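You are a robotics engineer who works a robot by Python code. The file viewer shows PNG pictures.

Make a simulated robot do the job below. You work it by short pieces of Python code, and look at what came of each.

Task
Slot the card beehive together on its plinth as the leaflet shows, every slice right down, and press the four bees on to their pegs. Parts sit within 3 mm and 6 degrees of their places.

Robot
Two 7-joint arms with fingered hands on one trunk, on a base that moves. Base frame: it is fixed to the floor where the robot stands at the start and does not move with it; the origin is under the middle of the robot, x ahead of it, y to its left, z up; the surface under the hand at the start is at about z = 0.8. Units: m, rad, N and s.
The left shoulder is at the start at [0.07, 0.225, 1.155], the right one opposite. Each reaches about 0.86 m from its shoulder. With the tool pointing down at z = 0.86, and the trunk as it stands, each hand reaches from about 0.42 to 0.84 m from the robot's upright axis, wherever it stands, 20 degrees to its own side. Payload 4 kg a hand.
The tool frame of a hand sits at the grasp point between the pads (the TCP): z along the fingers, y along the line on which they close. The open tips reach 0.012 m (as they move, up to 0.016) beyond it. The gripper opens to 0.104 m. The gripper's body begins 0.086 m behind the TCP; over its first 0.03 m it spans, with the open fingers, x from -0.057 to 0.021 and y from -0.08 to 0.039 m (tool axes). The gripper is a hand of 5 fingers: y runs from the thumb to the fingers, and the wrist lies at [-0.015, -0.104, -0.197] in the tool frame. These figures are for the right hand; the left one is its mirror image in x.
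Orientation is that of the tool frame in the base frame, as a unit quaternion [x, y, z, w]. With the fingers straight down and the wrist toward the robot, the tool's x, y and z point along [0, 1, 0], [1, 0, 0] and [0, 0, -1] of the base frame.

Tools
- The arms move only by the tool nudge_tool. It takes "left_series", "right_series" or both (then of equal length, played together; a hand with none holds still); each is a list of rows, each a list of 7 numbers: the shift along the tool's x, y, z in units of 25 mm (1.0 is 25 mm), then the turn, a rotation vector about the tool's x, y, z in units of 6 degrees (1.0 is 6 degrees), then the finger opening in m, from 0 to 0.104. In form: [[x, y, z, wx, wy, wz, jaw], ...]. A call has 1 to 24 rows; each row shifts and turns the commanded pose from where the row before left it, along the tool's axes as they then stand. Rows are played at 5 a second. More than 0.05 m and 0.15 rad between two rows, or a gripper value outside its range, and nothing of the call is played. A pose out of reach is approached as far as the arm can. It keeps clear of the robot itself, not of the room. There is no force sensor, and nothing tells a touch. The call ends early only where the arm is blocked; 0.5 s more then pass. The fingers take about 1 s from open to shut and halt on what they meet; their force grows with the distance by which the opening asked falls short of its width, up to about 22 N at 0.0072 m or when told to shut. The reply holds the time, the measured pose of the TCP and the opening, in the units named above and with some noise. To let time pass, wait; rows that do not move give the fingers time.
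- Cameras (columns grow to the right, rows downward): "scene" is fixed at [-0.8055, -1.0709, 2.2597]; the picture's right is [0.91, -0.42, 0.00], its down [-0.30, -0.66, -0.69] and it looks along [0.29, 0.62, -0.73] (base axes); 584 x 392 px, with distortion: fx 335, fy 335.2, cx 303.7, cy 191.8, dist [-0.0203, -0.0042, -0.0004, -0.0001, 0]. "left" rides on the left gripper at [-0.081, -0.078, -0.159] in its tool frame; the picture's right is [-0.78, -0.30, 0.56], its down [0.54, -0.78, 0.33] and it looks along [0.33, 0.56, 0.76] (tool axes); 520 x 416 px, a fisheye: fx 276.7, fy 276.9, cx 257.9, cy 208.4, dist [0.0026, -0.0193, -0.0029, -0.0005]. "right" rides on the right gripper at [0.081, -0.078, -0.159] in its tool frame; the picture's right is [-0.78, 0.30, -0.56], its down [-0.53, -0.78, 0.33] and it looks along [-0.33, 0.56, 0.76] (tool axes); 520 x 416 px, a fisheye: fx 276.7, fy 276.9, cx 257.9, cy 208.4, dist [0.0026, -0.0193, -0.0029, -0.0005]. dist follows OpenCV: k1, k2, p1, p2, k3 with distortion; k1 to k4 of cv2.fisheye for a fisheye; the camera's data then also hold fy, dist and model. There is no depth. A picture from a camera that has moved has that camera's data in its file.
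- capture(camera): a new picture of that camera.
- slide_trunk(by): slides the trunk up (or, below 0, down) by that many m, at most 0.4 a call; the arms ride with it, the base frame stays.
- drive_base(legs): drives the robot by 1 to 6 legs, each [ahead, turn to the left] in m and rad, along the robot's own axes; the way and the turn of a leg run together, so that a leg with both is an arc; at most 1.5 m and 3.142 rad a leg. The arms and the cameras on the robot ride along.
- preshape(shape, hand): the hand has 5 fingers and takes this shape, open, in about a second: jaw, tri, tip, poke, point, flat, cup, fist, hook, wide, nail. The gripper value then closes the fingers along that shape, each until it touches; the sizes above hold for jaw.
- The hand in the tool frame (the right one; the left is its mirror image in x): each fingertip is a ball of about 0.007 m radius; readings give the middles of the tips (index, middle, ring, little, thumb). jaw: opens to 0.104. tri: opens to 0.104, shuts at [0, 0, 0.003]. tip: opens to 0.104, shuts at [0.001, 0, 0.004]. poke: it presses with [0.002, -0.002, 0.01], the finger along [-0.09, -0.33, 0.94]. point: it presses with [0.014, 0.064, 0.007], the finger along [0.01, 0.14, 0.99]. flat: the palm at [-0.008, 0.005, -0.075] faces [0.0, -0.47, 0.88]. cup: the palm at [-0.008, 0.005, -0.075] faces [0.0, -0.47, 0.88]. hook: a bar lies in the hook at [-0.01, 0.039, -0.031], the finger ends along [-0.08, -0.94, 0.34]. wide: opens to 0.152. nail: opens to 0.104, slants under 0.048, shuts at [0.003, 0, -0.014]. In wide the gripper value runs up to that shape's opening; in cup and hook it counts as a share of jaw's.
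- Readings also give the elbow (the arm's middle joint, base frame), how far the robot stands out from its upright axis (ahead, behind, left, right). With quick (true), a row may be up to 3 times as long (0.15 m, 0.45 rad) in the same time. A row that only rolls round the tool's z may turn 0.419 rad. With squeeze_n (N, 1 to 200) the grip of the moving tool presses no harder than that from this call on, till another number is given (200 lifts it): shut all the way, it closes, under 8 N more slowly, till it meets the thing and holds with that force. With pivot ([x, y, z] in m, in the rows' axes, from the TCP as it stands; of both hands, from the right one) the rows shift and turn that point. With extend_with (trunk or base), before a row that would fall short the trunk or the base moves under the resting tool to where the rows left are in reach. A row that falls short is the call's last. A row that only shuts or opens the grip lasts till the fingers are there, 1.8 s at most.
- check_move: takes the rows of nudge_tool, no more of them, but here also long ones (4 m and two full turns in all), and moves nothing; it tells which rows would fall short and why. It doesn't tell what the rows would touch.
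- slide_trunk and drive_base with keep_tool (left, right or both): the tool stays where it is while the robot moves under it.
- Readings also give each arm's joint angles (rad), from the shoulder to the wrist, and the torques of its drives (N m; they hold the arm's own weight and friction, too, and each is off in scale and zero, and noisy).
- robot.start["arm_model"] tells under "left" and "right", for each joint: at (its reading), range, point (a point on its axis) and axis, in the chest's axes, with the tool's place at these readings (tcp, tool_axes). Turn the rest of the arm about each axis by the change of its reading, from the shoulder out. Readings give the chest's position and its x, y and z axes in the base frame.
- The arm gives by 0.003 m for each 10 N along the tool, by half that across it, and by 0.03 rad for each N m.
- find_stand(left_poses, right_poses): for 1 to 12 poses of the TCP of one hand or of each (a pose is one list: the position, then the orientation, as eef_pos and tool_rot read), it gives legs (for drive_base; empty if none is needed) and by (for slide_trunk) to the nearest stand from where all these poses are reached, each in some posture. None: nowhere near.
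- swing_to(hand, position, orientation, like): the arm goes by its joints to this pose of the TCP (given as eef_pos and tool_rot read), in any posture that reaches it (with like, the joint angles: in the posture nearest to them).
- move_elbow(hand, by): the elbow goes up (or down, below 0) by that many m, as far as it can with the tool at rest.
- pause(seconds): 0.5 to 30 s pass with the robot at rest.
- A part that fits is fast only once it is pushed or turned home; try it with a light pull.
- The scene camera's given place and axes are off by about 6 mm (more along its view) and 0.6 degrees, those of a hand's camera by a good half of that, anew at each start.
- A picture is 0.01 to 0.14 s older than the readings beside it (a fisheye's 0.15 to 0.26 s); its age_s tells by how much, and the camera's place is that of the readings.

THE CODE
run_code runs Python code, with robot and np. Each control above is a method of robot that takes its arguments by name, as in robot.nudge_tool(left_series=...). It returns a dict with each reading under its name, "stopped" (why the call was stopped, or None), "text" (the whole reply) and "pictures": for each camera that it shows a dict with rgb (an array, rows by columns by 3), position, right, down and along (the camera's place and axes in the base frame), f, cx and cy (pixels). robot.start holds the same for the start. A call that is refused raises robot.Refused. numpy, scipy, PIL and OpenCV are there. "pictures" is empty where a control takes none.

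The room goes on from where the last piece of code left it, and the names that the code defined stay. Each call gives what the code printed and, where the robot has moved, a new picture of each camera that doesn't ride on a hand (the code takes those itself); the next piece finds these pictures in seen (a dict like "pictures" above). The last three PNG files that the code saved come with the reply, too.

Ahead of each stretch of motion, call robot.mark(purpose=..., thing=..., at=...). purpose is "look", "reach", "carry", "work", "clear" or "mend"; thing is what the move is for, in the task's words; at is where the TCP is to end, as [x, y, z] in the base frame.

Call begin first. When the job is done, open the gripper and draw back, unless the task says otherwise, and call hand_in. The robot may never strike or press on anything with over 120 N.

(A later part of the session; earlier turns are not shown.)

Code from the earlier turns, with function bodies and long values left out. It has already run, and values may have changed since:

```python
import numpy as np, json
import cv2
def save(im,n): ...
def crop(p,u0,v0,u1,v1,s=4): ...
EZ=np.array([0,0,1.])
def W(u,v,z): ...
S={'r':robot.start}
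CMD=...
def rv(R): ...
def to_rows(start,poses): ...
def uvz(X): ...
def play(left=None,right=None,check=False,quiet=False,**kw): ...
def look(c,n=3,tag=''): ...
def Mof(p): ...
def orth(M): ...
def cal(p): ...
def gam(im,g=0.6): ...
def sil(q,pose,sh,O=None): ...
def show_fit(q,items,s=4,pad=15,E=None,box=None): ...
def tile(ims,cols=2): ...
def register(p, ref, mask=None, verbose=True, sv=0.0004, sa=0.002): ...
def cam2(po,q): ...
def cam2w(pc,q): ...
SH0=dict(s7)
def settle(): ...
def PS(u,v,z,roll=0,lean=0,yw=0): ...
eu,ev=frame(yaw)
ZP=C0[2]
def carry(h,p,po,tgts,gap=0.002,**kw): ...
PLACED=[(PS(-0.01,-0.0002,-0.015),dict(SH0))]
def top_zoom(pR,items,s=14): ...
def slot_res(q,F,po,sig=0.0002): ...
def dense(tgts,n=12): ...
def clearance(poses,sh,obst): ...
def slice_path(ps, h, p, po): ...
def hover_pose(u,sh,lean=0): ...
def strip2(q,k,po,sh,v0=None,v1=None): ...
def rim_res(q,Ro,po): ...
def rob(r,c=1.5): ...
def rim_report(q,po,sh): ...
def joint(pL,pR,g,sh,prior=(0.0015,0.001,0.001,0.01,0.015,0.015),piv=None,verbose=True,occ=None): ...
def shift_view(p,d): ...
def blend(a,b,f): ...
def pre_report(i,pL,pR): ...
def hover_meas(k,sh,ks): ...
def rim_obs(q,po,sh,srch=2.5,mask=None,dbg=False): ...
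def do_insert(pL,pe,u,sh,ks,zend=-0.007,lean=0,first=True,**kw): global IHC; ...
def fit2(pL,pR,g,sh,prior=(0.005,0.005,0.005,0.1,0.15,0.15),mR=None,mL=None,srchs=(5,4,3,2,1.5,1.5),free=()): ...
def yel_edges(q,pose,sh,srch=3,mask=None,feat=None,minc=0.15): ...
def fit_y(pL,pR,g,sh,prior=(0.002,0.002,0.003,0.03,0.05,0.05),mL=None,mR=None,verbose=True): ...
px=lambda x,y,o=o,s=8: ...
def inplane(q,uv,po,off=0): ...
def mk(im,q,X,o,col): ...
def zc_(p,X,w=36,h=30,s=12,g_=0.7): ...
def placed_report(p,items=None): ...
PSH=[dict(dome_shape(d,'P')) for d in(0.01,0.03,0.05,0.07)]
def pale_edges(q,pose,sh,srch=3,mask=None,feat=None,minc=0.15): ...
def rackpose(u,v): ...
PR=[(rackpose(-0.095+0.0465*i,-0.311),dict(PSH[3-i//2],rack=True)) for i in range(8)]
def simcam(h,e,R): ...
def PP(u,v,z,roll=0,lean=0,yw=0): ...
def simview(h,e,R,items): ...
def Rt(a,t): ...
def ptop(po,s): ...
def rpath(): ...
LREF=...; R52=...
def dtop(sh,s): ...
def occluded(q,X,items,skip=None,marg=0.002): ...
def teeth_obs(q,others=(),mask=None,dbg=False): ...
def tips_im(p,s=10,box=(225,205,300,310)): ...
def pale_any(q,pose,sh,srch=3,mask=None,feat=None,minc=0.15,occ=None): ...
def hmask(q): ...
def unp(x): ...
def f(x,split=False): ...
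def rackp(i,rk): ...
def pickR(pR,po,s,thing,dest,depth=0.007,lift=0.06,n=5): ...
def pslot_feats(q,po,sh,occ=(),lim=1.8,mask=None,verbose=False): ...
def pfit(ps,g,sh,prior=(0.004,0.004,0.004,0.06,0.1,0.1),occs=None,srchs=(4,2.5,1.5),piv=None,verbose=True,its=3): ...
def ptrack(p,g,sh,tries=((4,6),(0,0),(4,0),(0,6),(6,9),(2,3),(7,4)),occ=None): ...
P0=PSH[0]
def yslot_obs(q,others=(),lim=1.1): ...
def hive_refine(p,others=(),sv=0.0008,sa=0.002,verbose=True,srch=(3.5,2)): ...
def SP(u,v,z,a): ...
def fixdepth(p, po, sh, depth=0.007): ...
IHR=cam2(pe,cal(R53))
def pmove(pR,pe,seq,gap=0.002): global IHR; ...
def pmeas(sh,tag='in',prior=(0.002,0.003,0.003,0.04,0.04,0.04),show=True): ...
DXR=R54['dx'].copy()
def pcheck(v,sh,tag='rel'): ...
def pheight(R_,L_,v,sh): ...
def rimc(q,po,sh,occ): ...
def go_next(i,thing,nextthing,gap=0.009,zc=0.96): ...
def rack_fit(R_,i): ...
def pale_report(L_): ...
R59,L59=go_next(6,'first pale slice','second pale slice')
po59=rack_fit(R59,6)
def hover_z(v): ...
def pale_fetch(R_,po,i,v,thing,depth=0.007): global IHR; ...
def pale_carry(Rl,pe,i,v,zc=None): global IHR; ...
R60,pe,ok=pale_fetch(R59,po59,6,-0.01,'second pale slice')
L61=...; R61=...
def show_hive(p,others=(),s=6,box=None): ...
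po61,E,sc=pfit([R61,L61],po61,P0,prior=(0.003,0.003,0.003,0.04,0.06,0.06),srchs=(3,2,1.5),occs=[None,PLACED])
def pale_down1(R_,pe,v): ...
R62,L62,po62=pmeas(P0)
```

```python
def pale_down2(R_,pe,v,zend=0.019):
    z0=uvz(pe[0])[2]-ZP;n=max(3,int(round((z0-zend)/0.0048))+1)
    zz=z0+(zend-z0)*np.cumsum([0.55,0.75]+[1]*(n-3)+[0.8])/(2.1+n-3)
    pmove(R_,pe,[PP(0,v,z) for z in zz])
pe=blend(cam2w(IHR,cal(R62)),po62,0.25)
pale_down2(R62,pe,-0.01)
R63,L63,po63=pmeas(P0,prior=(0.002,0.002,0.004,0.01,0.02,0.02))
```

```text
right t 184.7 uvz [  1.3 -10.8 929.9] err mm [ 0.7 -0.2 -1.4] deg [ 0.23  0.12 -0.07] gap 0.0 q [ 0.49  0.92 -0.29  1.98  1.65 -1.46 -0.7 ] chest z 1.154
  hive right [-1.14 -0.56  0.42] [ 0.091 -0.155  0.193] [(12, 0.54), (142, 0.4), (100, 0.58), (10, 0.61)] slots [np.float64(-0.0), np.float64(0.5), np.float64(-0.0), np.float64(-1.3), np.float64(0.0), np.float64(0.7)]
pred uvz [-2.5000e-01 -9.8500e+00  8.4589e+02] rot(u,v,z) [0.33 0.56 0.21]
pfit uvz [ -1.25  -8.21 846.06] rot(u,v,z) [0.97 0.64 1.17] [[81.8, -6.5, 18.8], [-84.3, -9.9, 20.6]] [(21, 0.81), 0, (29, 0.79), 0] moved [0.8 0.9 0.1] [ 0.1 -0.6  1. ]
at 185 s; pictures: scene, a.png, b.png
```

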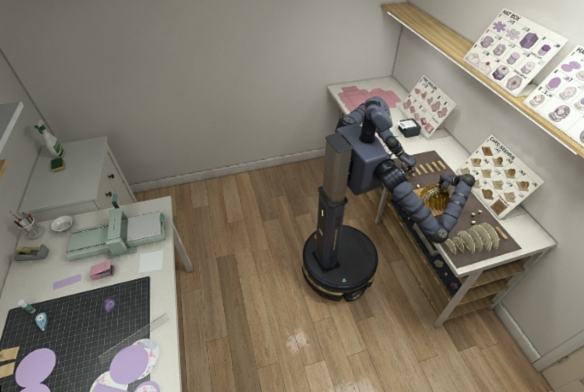

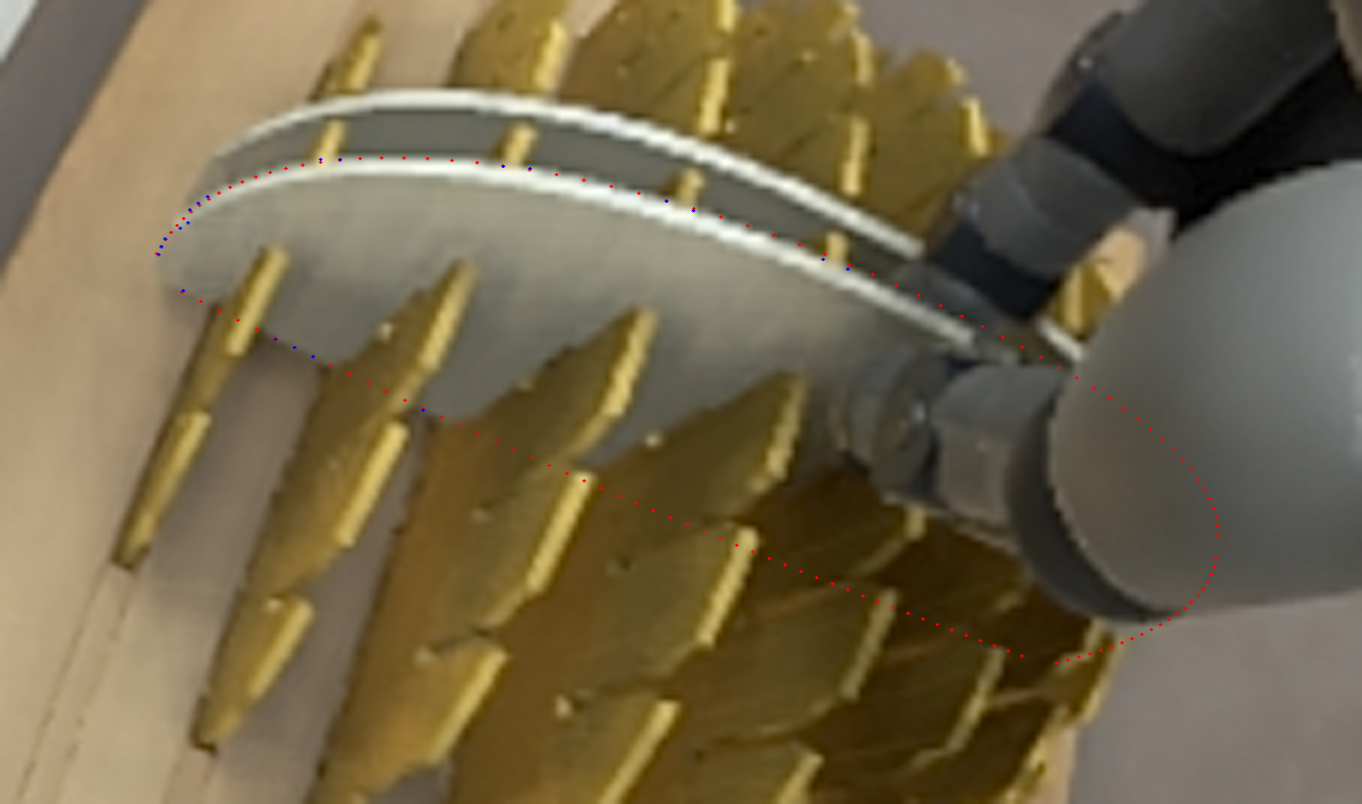

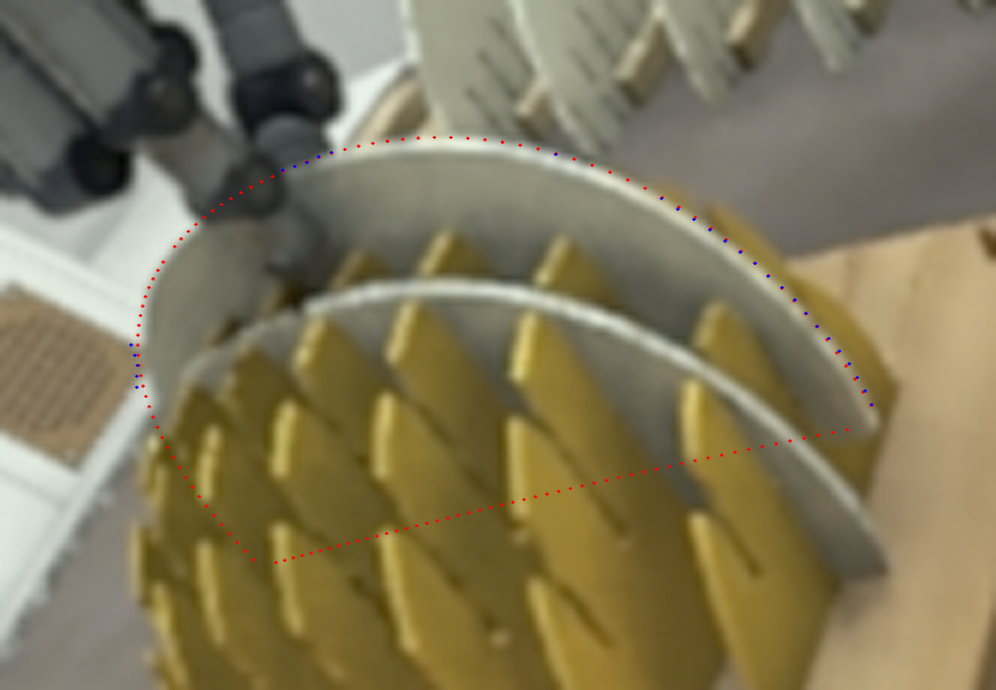

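```python
def pale_release(v,sh,thing,dv=0.0):
    c=CMD['right'];robot.mark(purpose='clear',thing=thing,at=(c[0]+0.03*EZ).tolist())
    play(right=[(c[0]+0.0005*EZ+dv*ev,c[1],0.009),(c[0]+0.003*EZ+dv*ev,c[1],0.009),(c[0]+0.008*EZ+dv*ev,c[1],0.009)],quiet=True)
    L_=look('left',3,'rel');register(L_,LREF,verbose=False);R_=look('right',3,'rel');R_['dx']=DXR.copy();g=PP(0,v,0)
    hive_refine(R_,[(g,sh)],sv=0.0015,sa=0.002,srch=(2.5,2),verbose=False);res=[]
    for p in(L_,R_):
        s_,r,sz,sv=rimc(cal(p),g,sh,PLACED);k=(s_>0.0)&(s_<sh['w']*0.8);res.append((int(k.sum()),float(np.median((-r/sz)[k]).round(2)) if k.sum() else None))
    print('rim height',res);save(tile([show_fit(cal(p),[(g,sh)],4,pad=25) for p in(L_,R_)]),'c.png')
    return res,L_,R_
res,L64,R64=pale_release(-0.01,P0,'second pale slice')
if (res[0][0]>8 and abs(res[0][1]-0.9)<1) or (res[1][0]>15 and abs(res[1][1]-1.5)<1.6):
    PLACED.append((PP(0,-0.01,0),P0))
    R65,L65=go_next(5,'second pale slice','third pale slice');pale_report(L65);po65=rack_fit(R65,5)
```

```text
rim height [(35, 0.69), (35, 2.57)]
right t 190.6 uvz [ 136.3 -312.3  911.4] err mm [-0.3 -0.3 -0.9] deg [ 0.22  0.22 -0.15] gap 0.0151 q [ 0.32  1.16 -0.06  1.57  1.07 -1.19  0.17] chest z 1.1552
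  pale 10 36 0.84
  pale -10 36 0.69
pfit uvz [ 135.95 -311.32  806.92] rot(u,v,z) [ 0.06 -0.36  0.4 ] [[136.5, -389.5, -19.5], [135.4, -233.1, -19.3]] [(48, 0.45), (7, 0.64)] moved [-0.2 -0.5  0. ] [ 0.1 -0.5  0.3]
[ 0.13541553 -0.31140453  0.89184248] [ 0.13565159 -0.31093172  0.89182806] [ 0.13764813 -0.31309453  0.90863339]
at 191 s; pictures: scene, c.png, a.png, b.png
```

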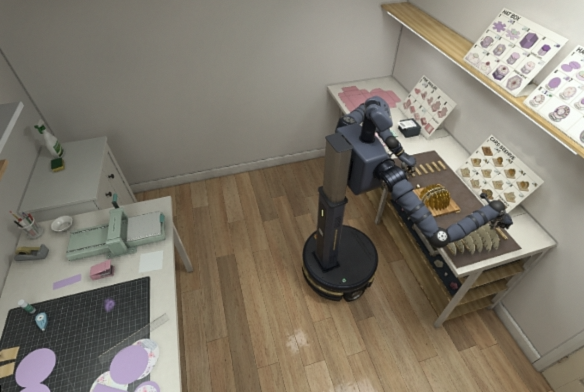

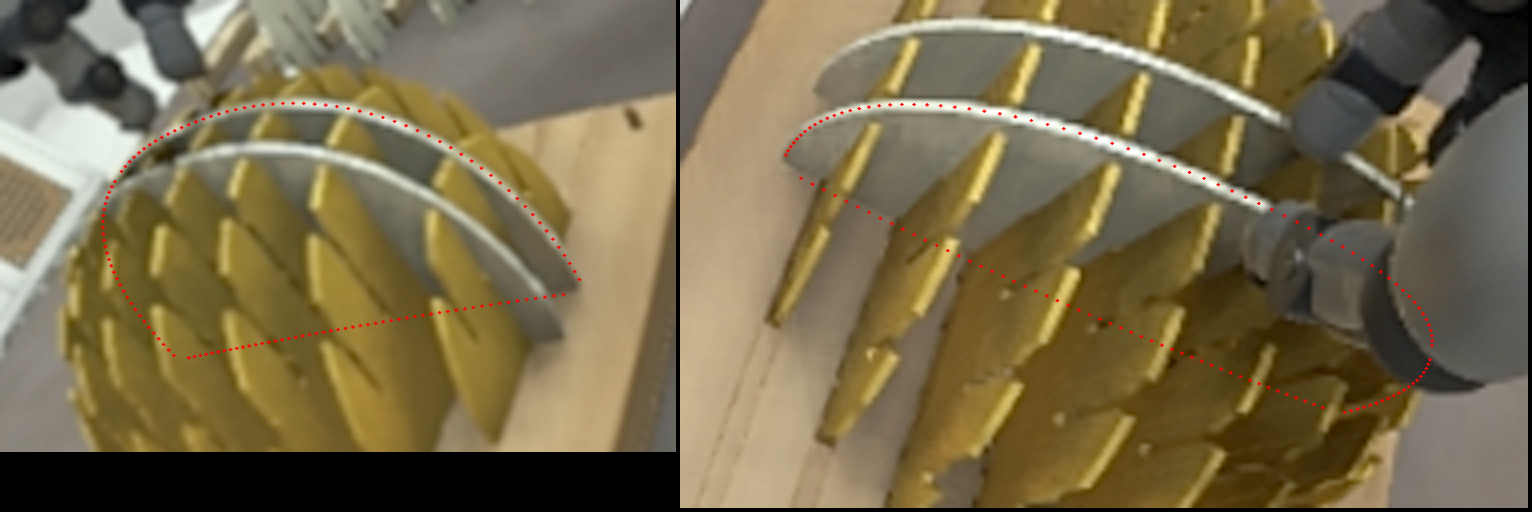

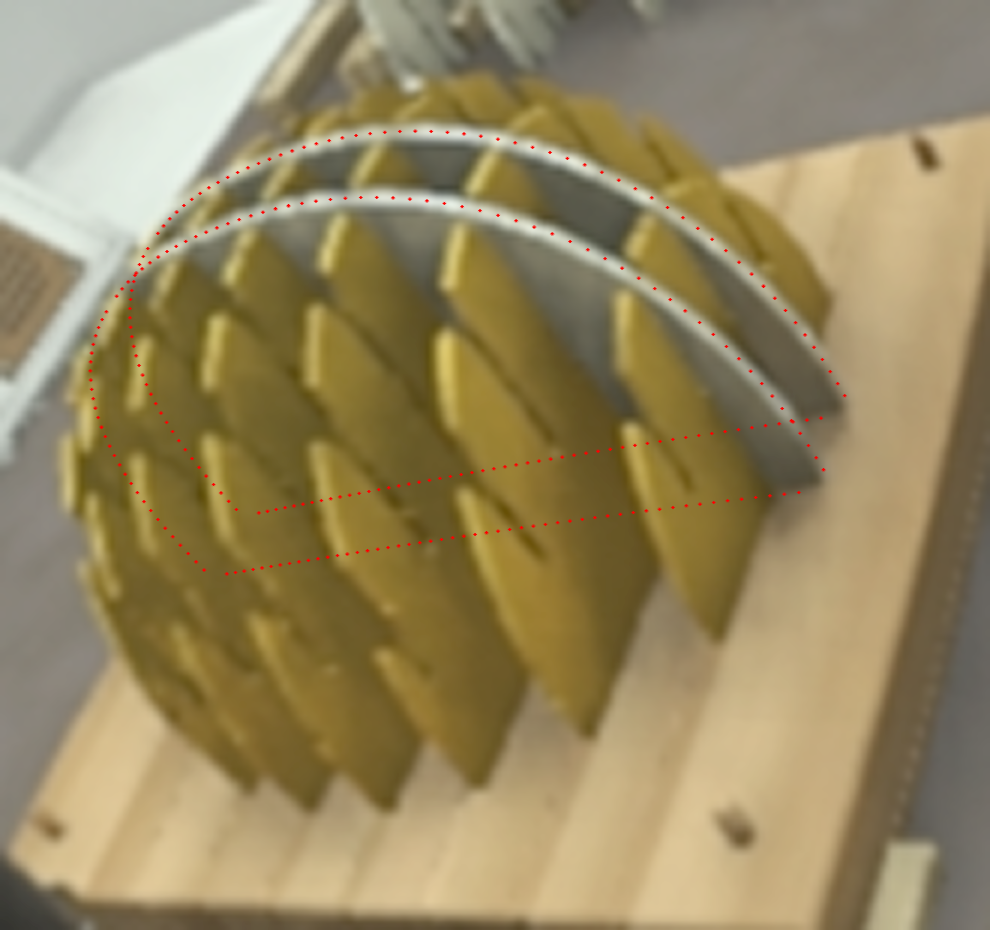

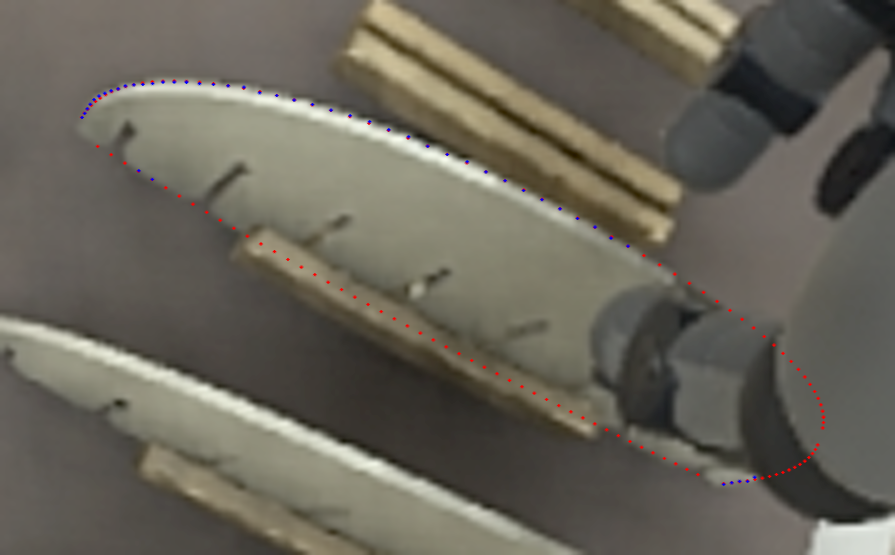

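```python
print(S['r']['right_elbow'])
R65['dx']=R65['dx']+np.r_[orth(Mof(R65)).T@(0.0014*EZ),0,0,0]
po65=rack_fit.__globals__['pfit']([R65],PR[5][0],PR[5][1],prior=(0.002,0.002,0.0005,0.003,0.012,0.01),srchs=(3,2,1.5),occs=[PR[:5]])[0]
P1=PSH[1]
R66,pe,ok=pale_fetch(R65,po65,5,0.03,'third pale slice')
if ok: R67,L67,po67=pale_carry(R66,pe,5,0.03)
```

```text
[0.1264, -0.527, 1.037]
pfit uvz [ 136.07 -311.4   807.27] rot(u,v,z) [ 0.07 -0.17  0.28] [[136.4, -389.6, -19.2], [135.7, -233.2, -19.0]] [(49, 0.45), (7, 0.69)] moved [ 0.2 -0.6  0.4] [ 0.1 -0.3  0.2]
[0.0022, 0.0046, 0.0041] [0.0001, -0.0081, 0.0027] 0.0001
right t 194.6 uvz [ 136.4 -310.6  946.2] err mm [ 0.5  0.2 -1.2] deg [ 0.17 -0.08 -0.23] gap 0.0001 q [ 0.38  1.19 -0.06  1.59  1.09 -1.26  0.18] chest z 1.1552
pfit uvz [ 129.57 -310.73  870.35] rot(u,v,z) [0.49 2.13 4.07] [[135.1, -388.7, 43.2], [124.0, -232.7, 44.8]] [(57, 0.55), (10, 0.44)] moved [-0.1 -0.1  0.4] [ 0.1 -0.   0.1]
16 (np.float64(0.0335688724243898), (5, 4)) (np.float64(0.009649384992810886), (63, 0))
right t 198.7 uvz [  1.5  32.7 998.9] err mm [-0.   0.8 -2.2] deg [ 0.09 -0.13 -0.19] gap 0.0001 q [ 0.81  0.8  -0.42  2.01  1.6  -1.62 -0.44] chest z 1.1552
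  hive right [-2.36 -2.06  1.4 ] [ 0.054  0.197 -0.042] [(19, 0.31), (178, 0.27), (74, 0.78), (26, 0.46)] slots [np.float64(-0.1), np.float64(0.1), np.float64(0.2), np.float64(1.3), np.float64(-0.1), np.float64(-0.0), np.float64(0.1), np.float64(1.0), np.float64(-3.0), np.float64(0.0), np.float64(1.3), np.float64(-0.5), np.float64(0.1), np.float64(0.4), np.float64(-0.1), np.float64(0.2), np.float64(-0.4)]
pred uvz [7.0000e-01 3.1710e+01 9.2217e+02] rot(u,v,z) [ 0.32 -0.42 -0.2 ]
pfit uvz [6.000e-01 3.188e+01 9.205e+02] rot(u,v,z) [-0.39 -0.67  0.19] [[78.8, 32.1, 95.1], [-77.6, 31.6, 93.3]] [(54, 0.65), (9, 1.17), (44, 0.78), (14, 1.29)] moved [ 1.1  0.4 -1.7] [-0.3  0.7  0.4]
at 199 s; pictures: scene, c.png, a.png, b.png
```

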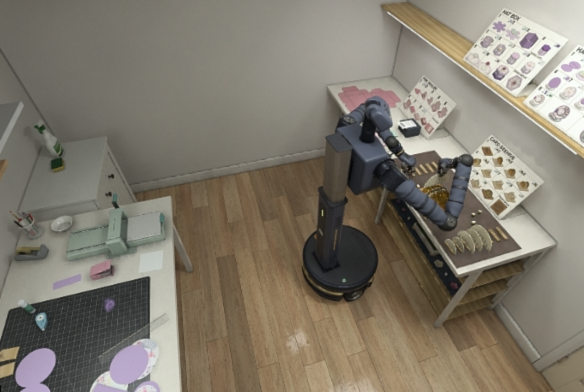

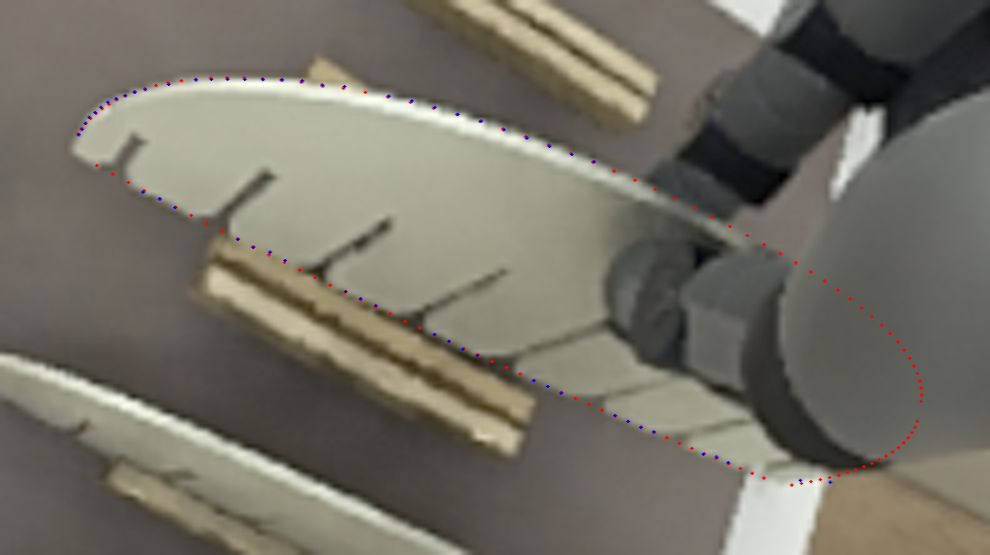

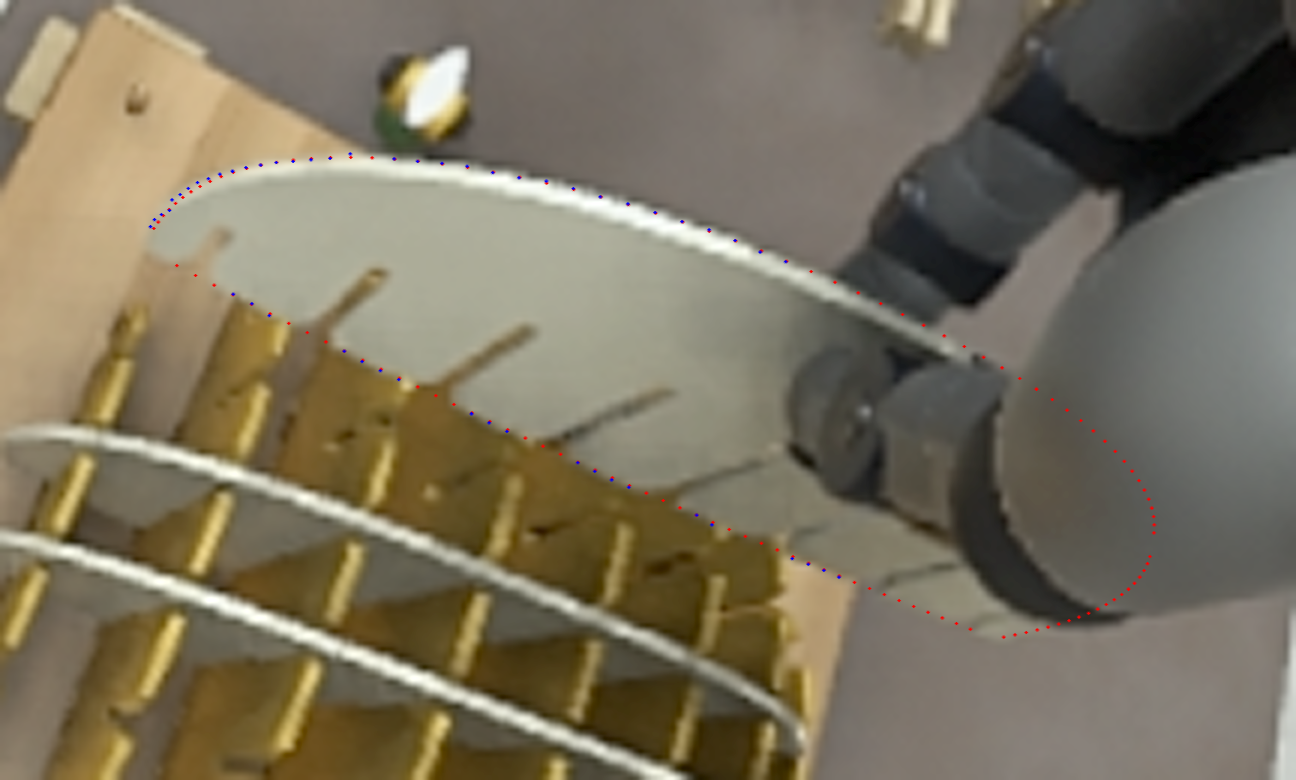

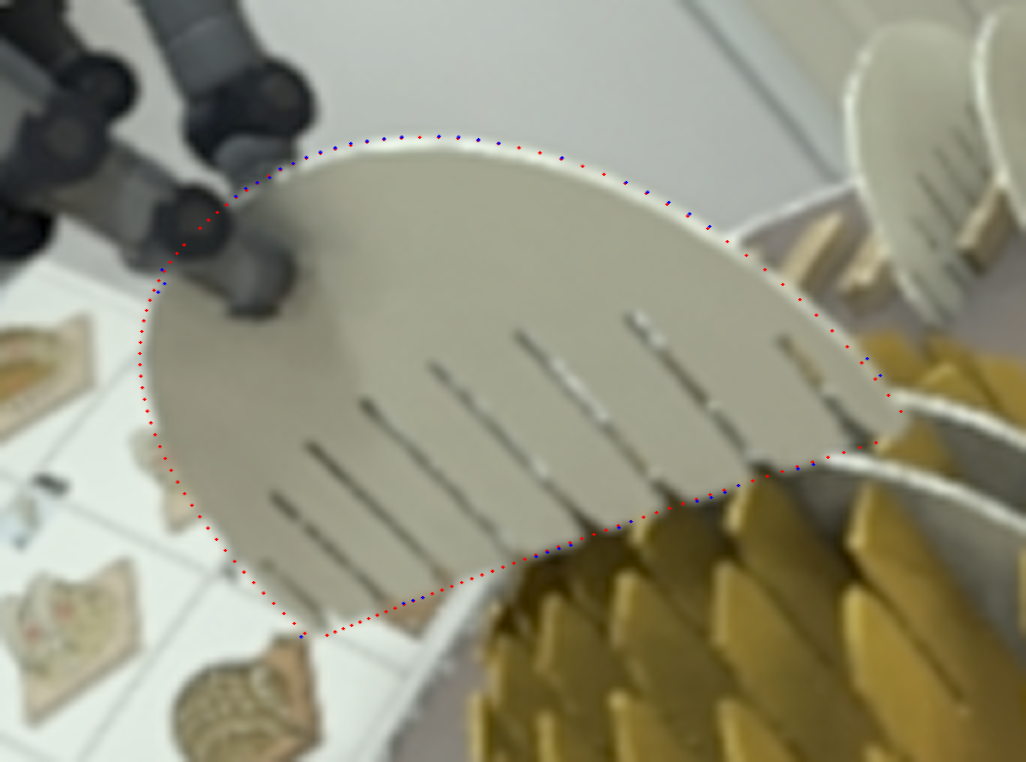

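```python
def follows(R_,po,tol=0.0028):
    g=cam2w(IHR,cal(R_));dz=po[0][2]-g[0][2];da=np.degrees(np.linalg.norm(rv(po[1]@g[1].T)));print('  follows dz',round(dz*1e3,1),'da',round(da,1));return abs(dz)<tol and da<3.2
def pale_insert(R_,pe,v,sh,zend=0.019):
    pale_down1(R_,pe,v);R1,L1,p1=pmeas(sh,prior=(0.002,0.002,0.004,0.02,0.03,0.03))
    if not follows(R1,p1): return R1,L1,p1,False
    save(show_fit(cal(R1),[(p1,sh)],5,pad=20),'c.png')
    g=cam2w(IHR,cal(R1));pale_down2(R1,blend(g,p1,0.3),v,zend)
    R2,L2,p2=pmeas(sh,prior=(0.002,0.002,0.004,0.01,0.02,0.02))
    return R2,L2,p2,follows(R2,p2)
pe=(po67[0]-0.0004*ev-0.0004*eu,po67[1])
R68,L68,po68,ok=pale_insert(R67,pe,0.03,P1,zend=0.021)
```

```text
right t 201.4 uvz [  1.7  30.1 951.7] err mm [-0.6  0.3 -1.6] deg [-0.08  0.03 -0.1 ] gap 0.0001 q [ 0.68  0.82 -0.43  2.    1.55 -1.54 -0.53] chest z 1.1552
  hive right [-3.03 -1.61 -0.27] [ 0.033  0.181 -0.072] [(19, 0.55), (150, 0.46), (61, 0.77), (21, 0.88)] slots [np.float64(0.1), np.float64(0.2), np.float64(-0.0), np.float64(-3.4), np.float64(-0.7), np.float64(0.2), np.float64(0.3), np.float64(0.2), np.float64(0.8)]
pred uvz [3.7000e-01 2.9270e+01 8.7204e+02] rot(u,v,z) [-0.16  0.03  0.17]
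pfit uvz [-3.1000e-01  2.9450e+01  8.7206e+02] rot(u,v,z) [-0.16  0.12  0.29] [[77.9, 29.8, 45.6], [-78.5, 29.1, 45.9]] [(38, 0.63), 0, (28, 0.58), 0] moved [0.2 0.6 0. ] [ 0.1 -0.   0.1]
  follows dz 0.0 da 0.1
right t 203.6 uvz [  2.3  30.8 926.6] err mm [ 0.2  0.5 -2. ] deg [-0.23  0.11  0.11] gap 0.0001 q [ 0.62  0.82 -0.44  2.    1.51 -1.49 -0.57] chest z 1.1552
  hive right [-2.7  -0.65  1.41] [-0.01   0.203 -0.093] [(16, 0.42), (133, 0.35), (95, 0.67), (21, 0.85)] slots [np.float64(0.1), np.float64(0.3), np.float64(0.3), np.float64(-3.0), np.float64(0.2), np.float64(0.1), np.float64(0.2), np.float64(-0.2), np.float64(0.5)]
pred uvz [-5.4000e-01  3.0150e+01  8.4755e+02] rot(u,v,z) [-0.28  0.08  0.22]
pfit uvz [-1.800e-01  2.796e+01  8.475e+02] rot(u,v,z) [-2.4   0.07  0.41] [[78.0, 28.5, 21.1], [-78.4, 27.4, 21.3]] [(36, 0.55), 0, (29, 0.58), 0] moved [ 0.6 -0.3 -0.1] [-0.   2.1  0.2]
  follows dz -0.1 da 2.1
at 204 s; pictures: scene, c.png, a.png, b.png
```

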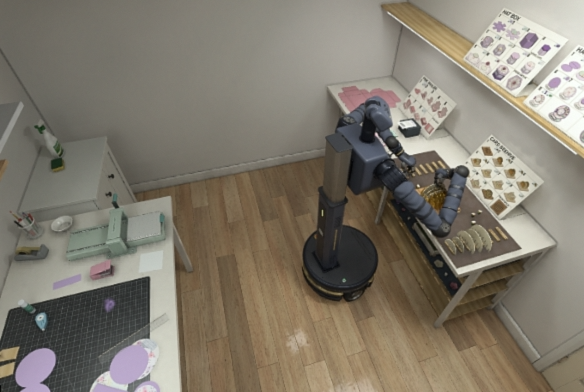

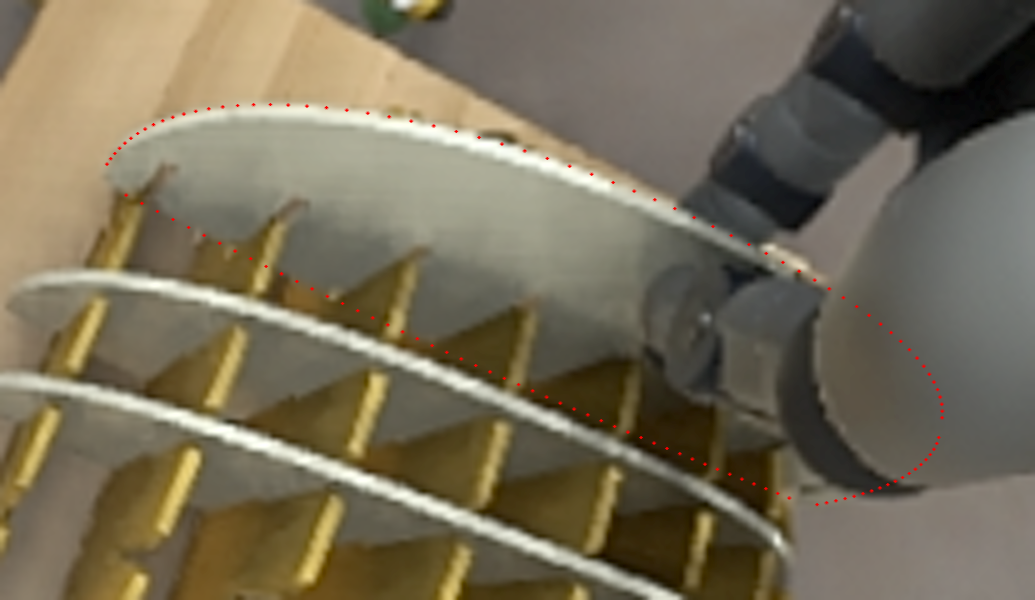

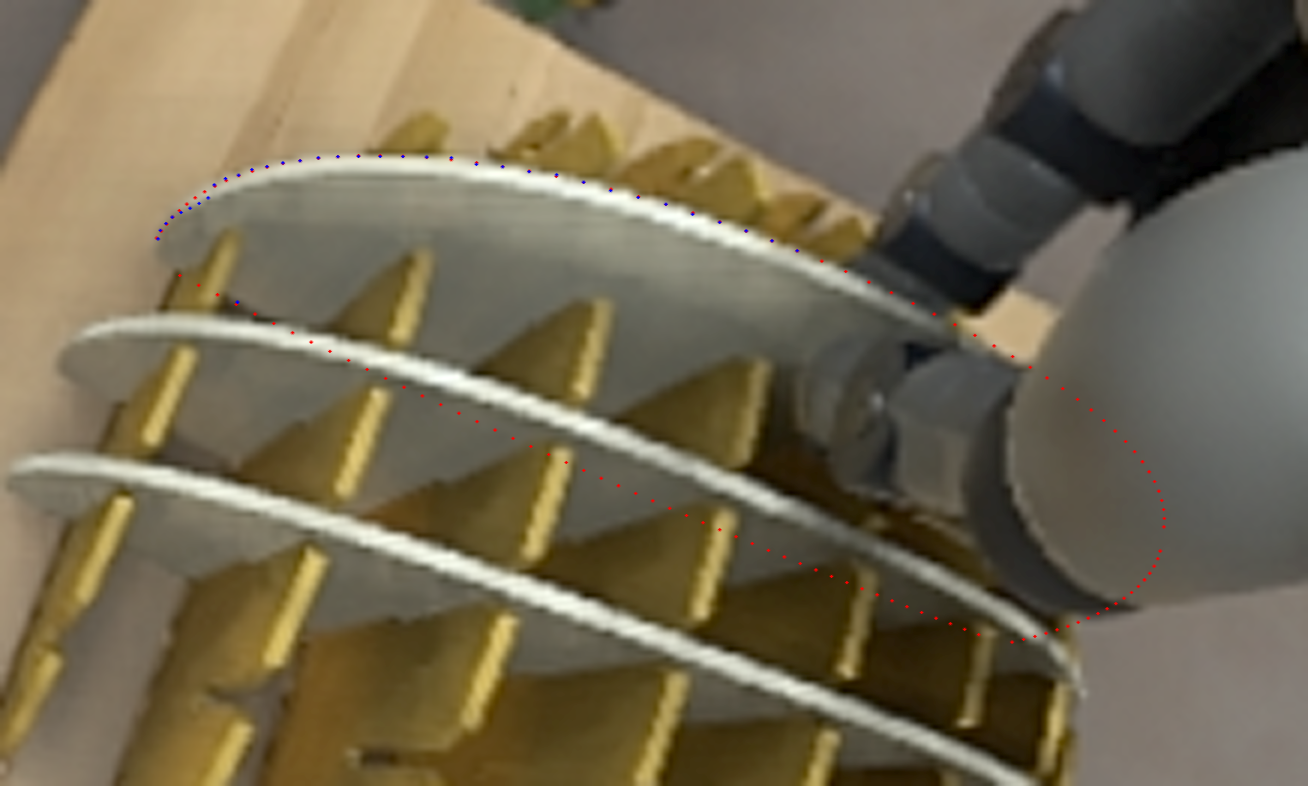

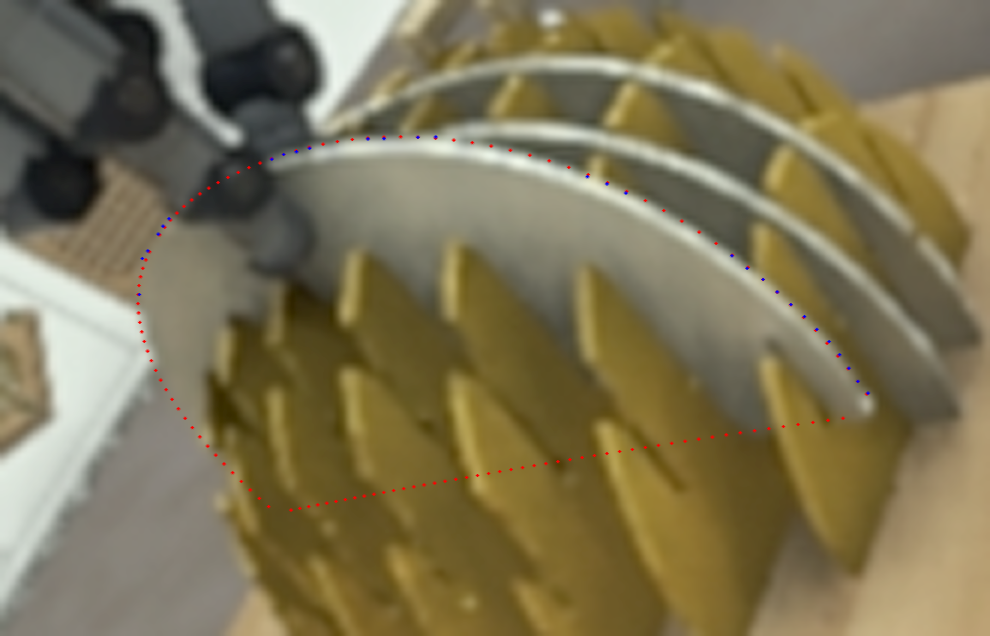

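```python
def home_ok(res): return (res[0][0]>8 and abs(res[0][1]-0.8)<1) or (res[1][0]>15 and abs(res[1][1]-1.8)<1.6)
res,L69,R69=pale_release(0.03,P1,'third pale slice')
if home_ok(res):
    PLACED.append((PP(0,0.03,0),P1))
    R70,L70=go_next(4,'third pale slice','fourth pale slice');pale_report(L70);po70=rack_fit(R70,4);print(S['r']['right_elbow'])
```

```text
rim height [(34, 1.13), (35, 1.34)]
right t 209.5 uvz [  90.8 -312.5  911.1] err mm [ 0.  -0.7 -1.2] deg [ 0.37  0.05 -0.15] gap 0.017 q [-0.04  1.19  0.26  1.74  1.09 -1.2   0.21] chest z 1.1534
  pale 10 36 1.1
  pale -10 36 1.23
  pale 30 35 1.15
pfit uvz [  89.8  -311.2   807.34] rot(u,v,z) [ 0.07 -0.37  0.22] [[90.1, -389.4, -19.1], [89.5, -233.0, -18.9]] [(49, 0.37), (9, 0.65)] moved [-0.4 -0.4  0.4] [ 0.1 -0.5  0.1]
[ 0.08924617 -0.31131658  0.89225652] [ 0.08973173 -0.31085532  0.89182808] [ 0.0917112  -0.31203307  0.91121665]
[0.0868, -0.534, 1.0369]
at 210 s; pictures: scene, c.png, a.png, b.png
```

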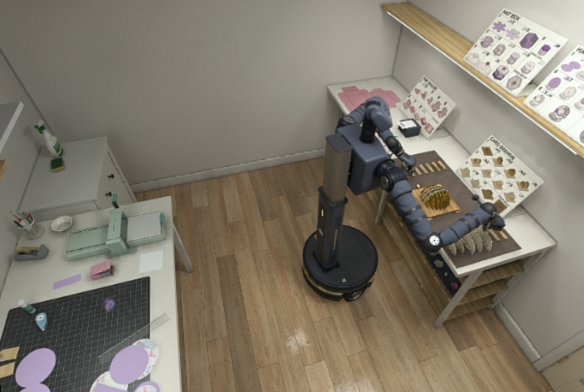

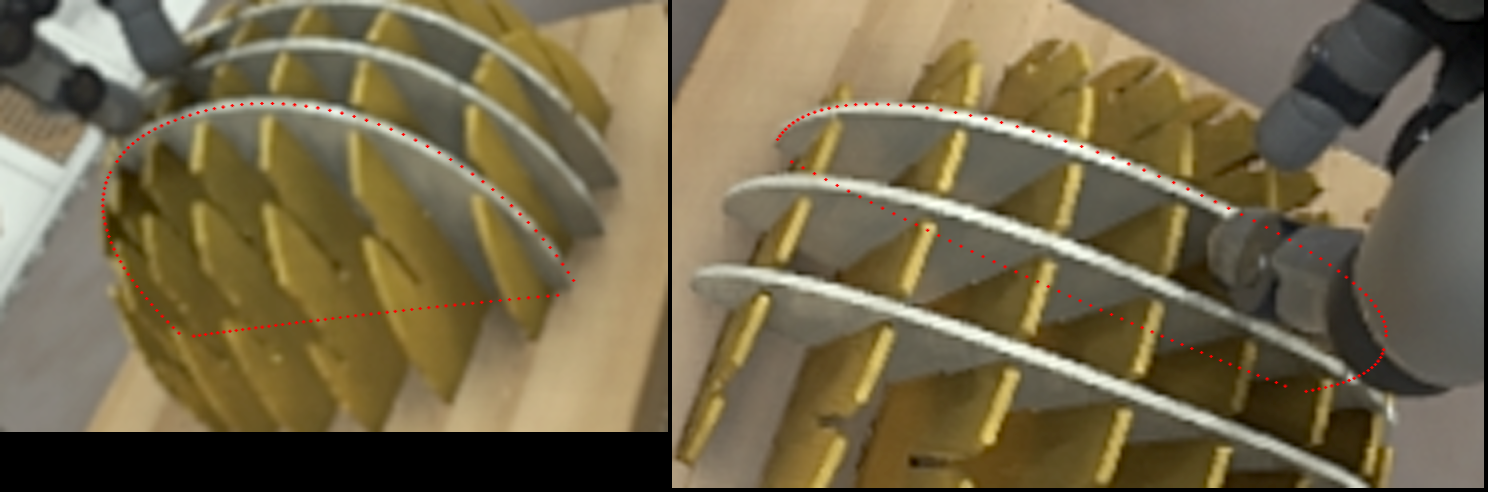

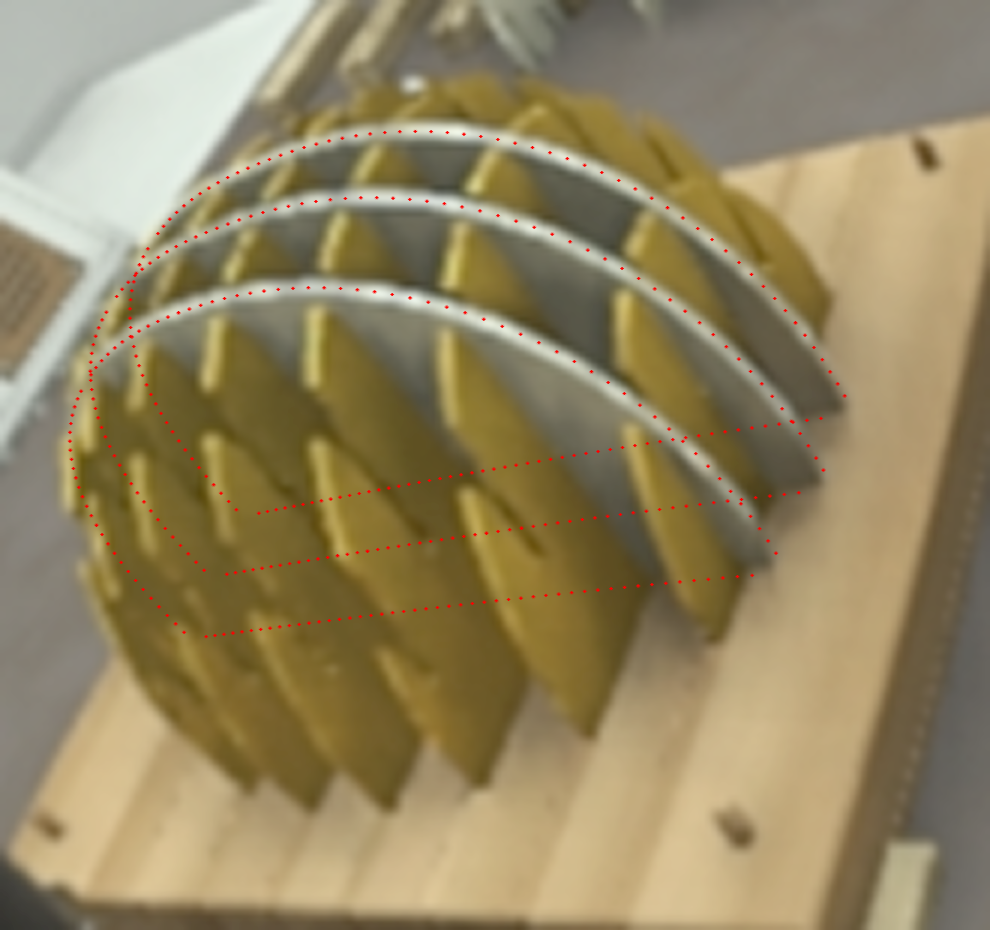

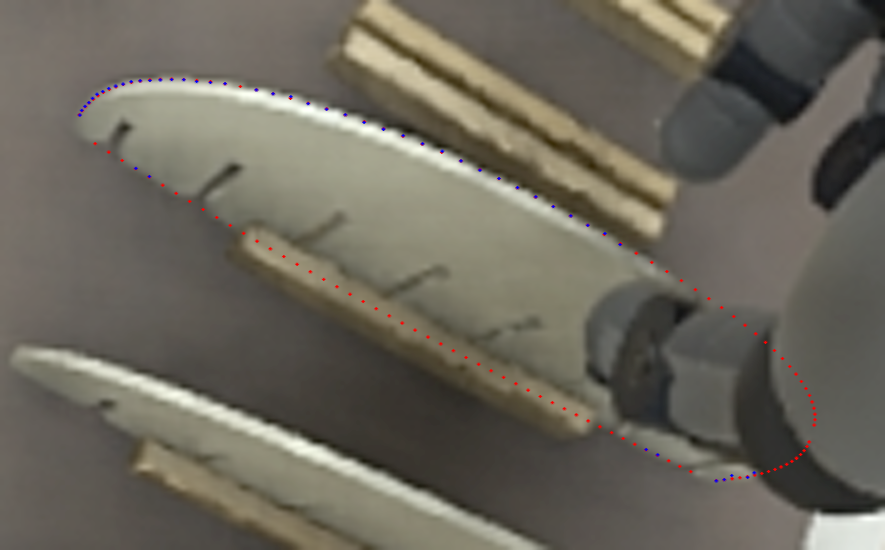

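```python
R71,pe,ok=pale_fetch(R70,po70,4,-0.03,'fourth pale slice')
if ok: R72,L72,po72=pale_carry(R71,pe,4,-0.03)
```

```text
[0.0011, 0.0073, 0.0038] [-0.0001, -0.0064, 0.0033] 0.0
right t 213.1 uvz [  89.4 -310.6  944.7] err mm [ 0.1  1.1 -1.6] deg [0.06 0.04 0.07] gap 0.0 q [-0.    1.23  0.28  1.76  1.13 -1.26  0.22] chest z 1.1534
pfit uvz [  82.17 -311.76  867.89] rot(u,v,z) [-0.25  4.6   5.86] [[90.2, -389.5, 41.6], [74.2, -234.0, 41.5]] [(54, 0.42), (8, 0.5)] moved [-0.1  0.1  0.1] [-0. -0.  0.]
16 (np.float64(0.03171624579361467), (0, 3)) (np.float64(0.010192806462821197), (63, 0))
right t 217.4 uvz [   1.3  -31.5 1000.3] err mm [-1.1 -0.4 -1.7] deg [0.11 0.31 0.26] gap 0.0 q [ 0.7   1.   -0.33  1.97  1.76 -1.54 -0.58] chest z 1.1563
  hive right [-2.72 -1.83 -1.1 ] [ 0.057  0.05  -0.12 ] [(14, 0.31), (114, 0.4), (124, 0.71), (7, 0.6)] slots [np.float64(-0.5), np.float64(0.1), np.float64(0.3), np.float64(-0.5), np.float64(-2.4), np.float64(0.7), np.float64(-0.5)]
pred uvz [-4.3000e-01 -2.9150e+01  9.2356e+02] rot(u,v,z) [ 0.43  0.27 -0.13]
pfit uvz [ 5.7000e-01 -2.9700e+01  9.2029e+02] rot(u,v,z) [-1.29 -1.13 -1.69] [[78.7, -32.0, 95.5], [-77.6, -27.4, 92.4]] [(28, 0.39), (10, 0.89), (15, 0.7), (13, 0.62)] moved [ 1.7  0.8 -3.3] [-1.4  1.7 -1.6]
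at 218 s; pictures: scene, c.png, a.png, b.png
```

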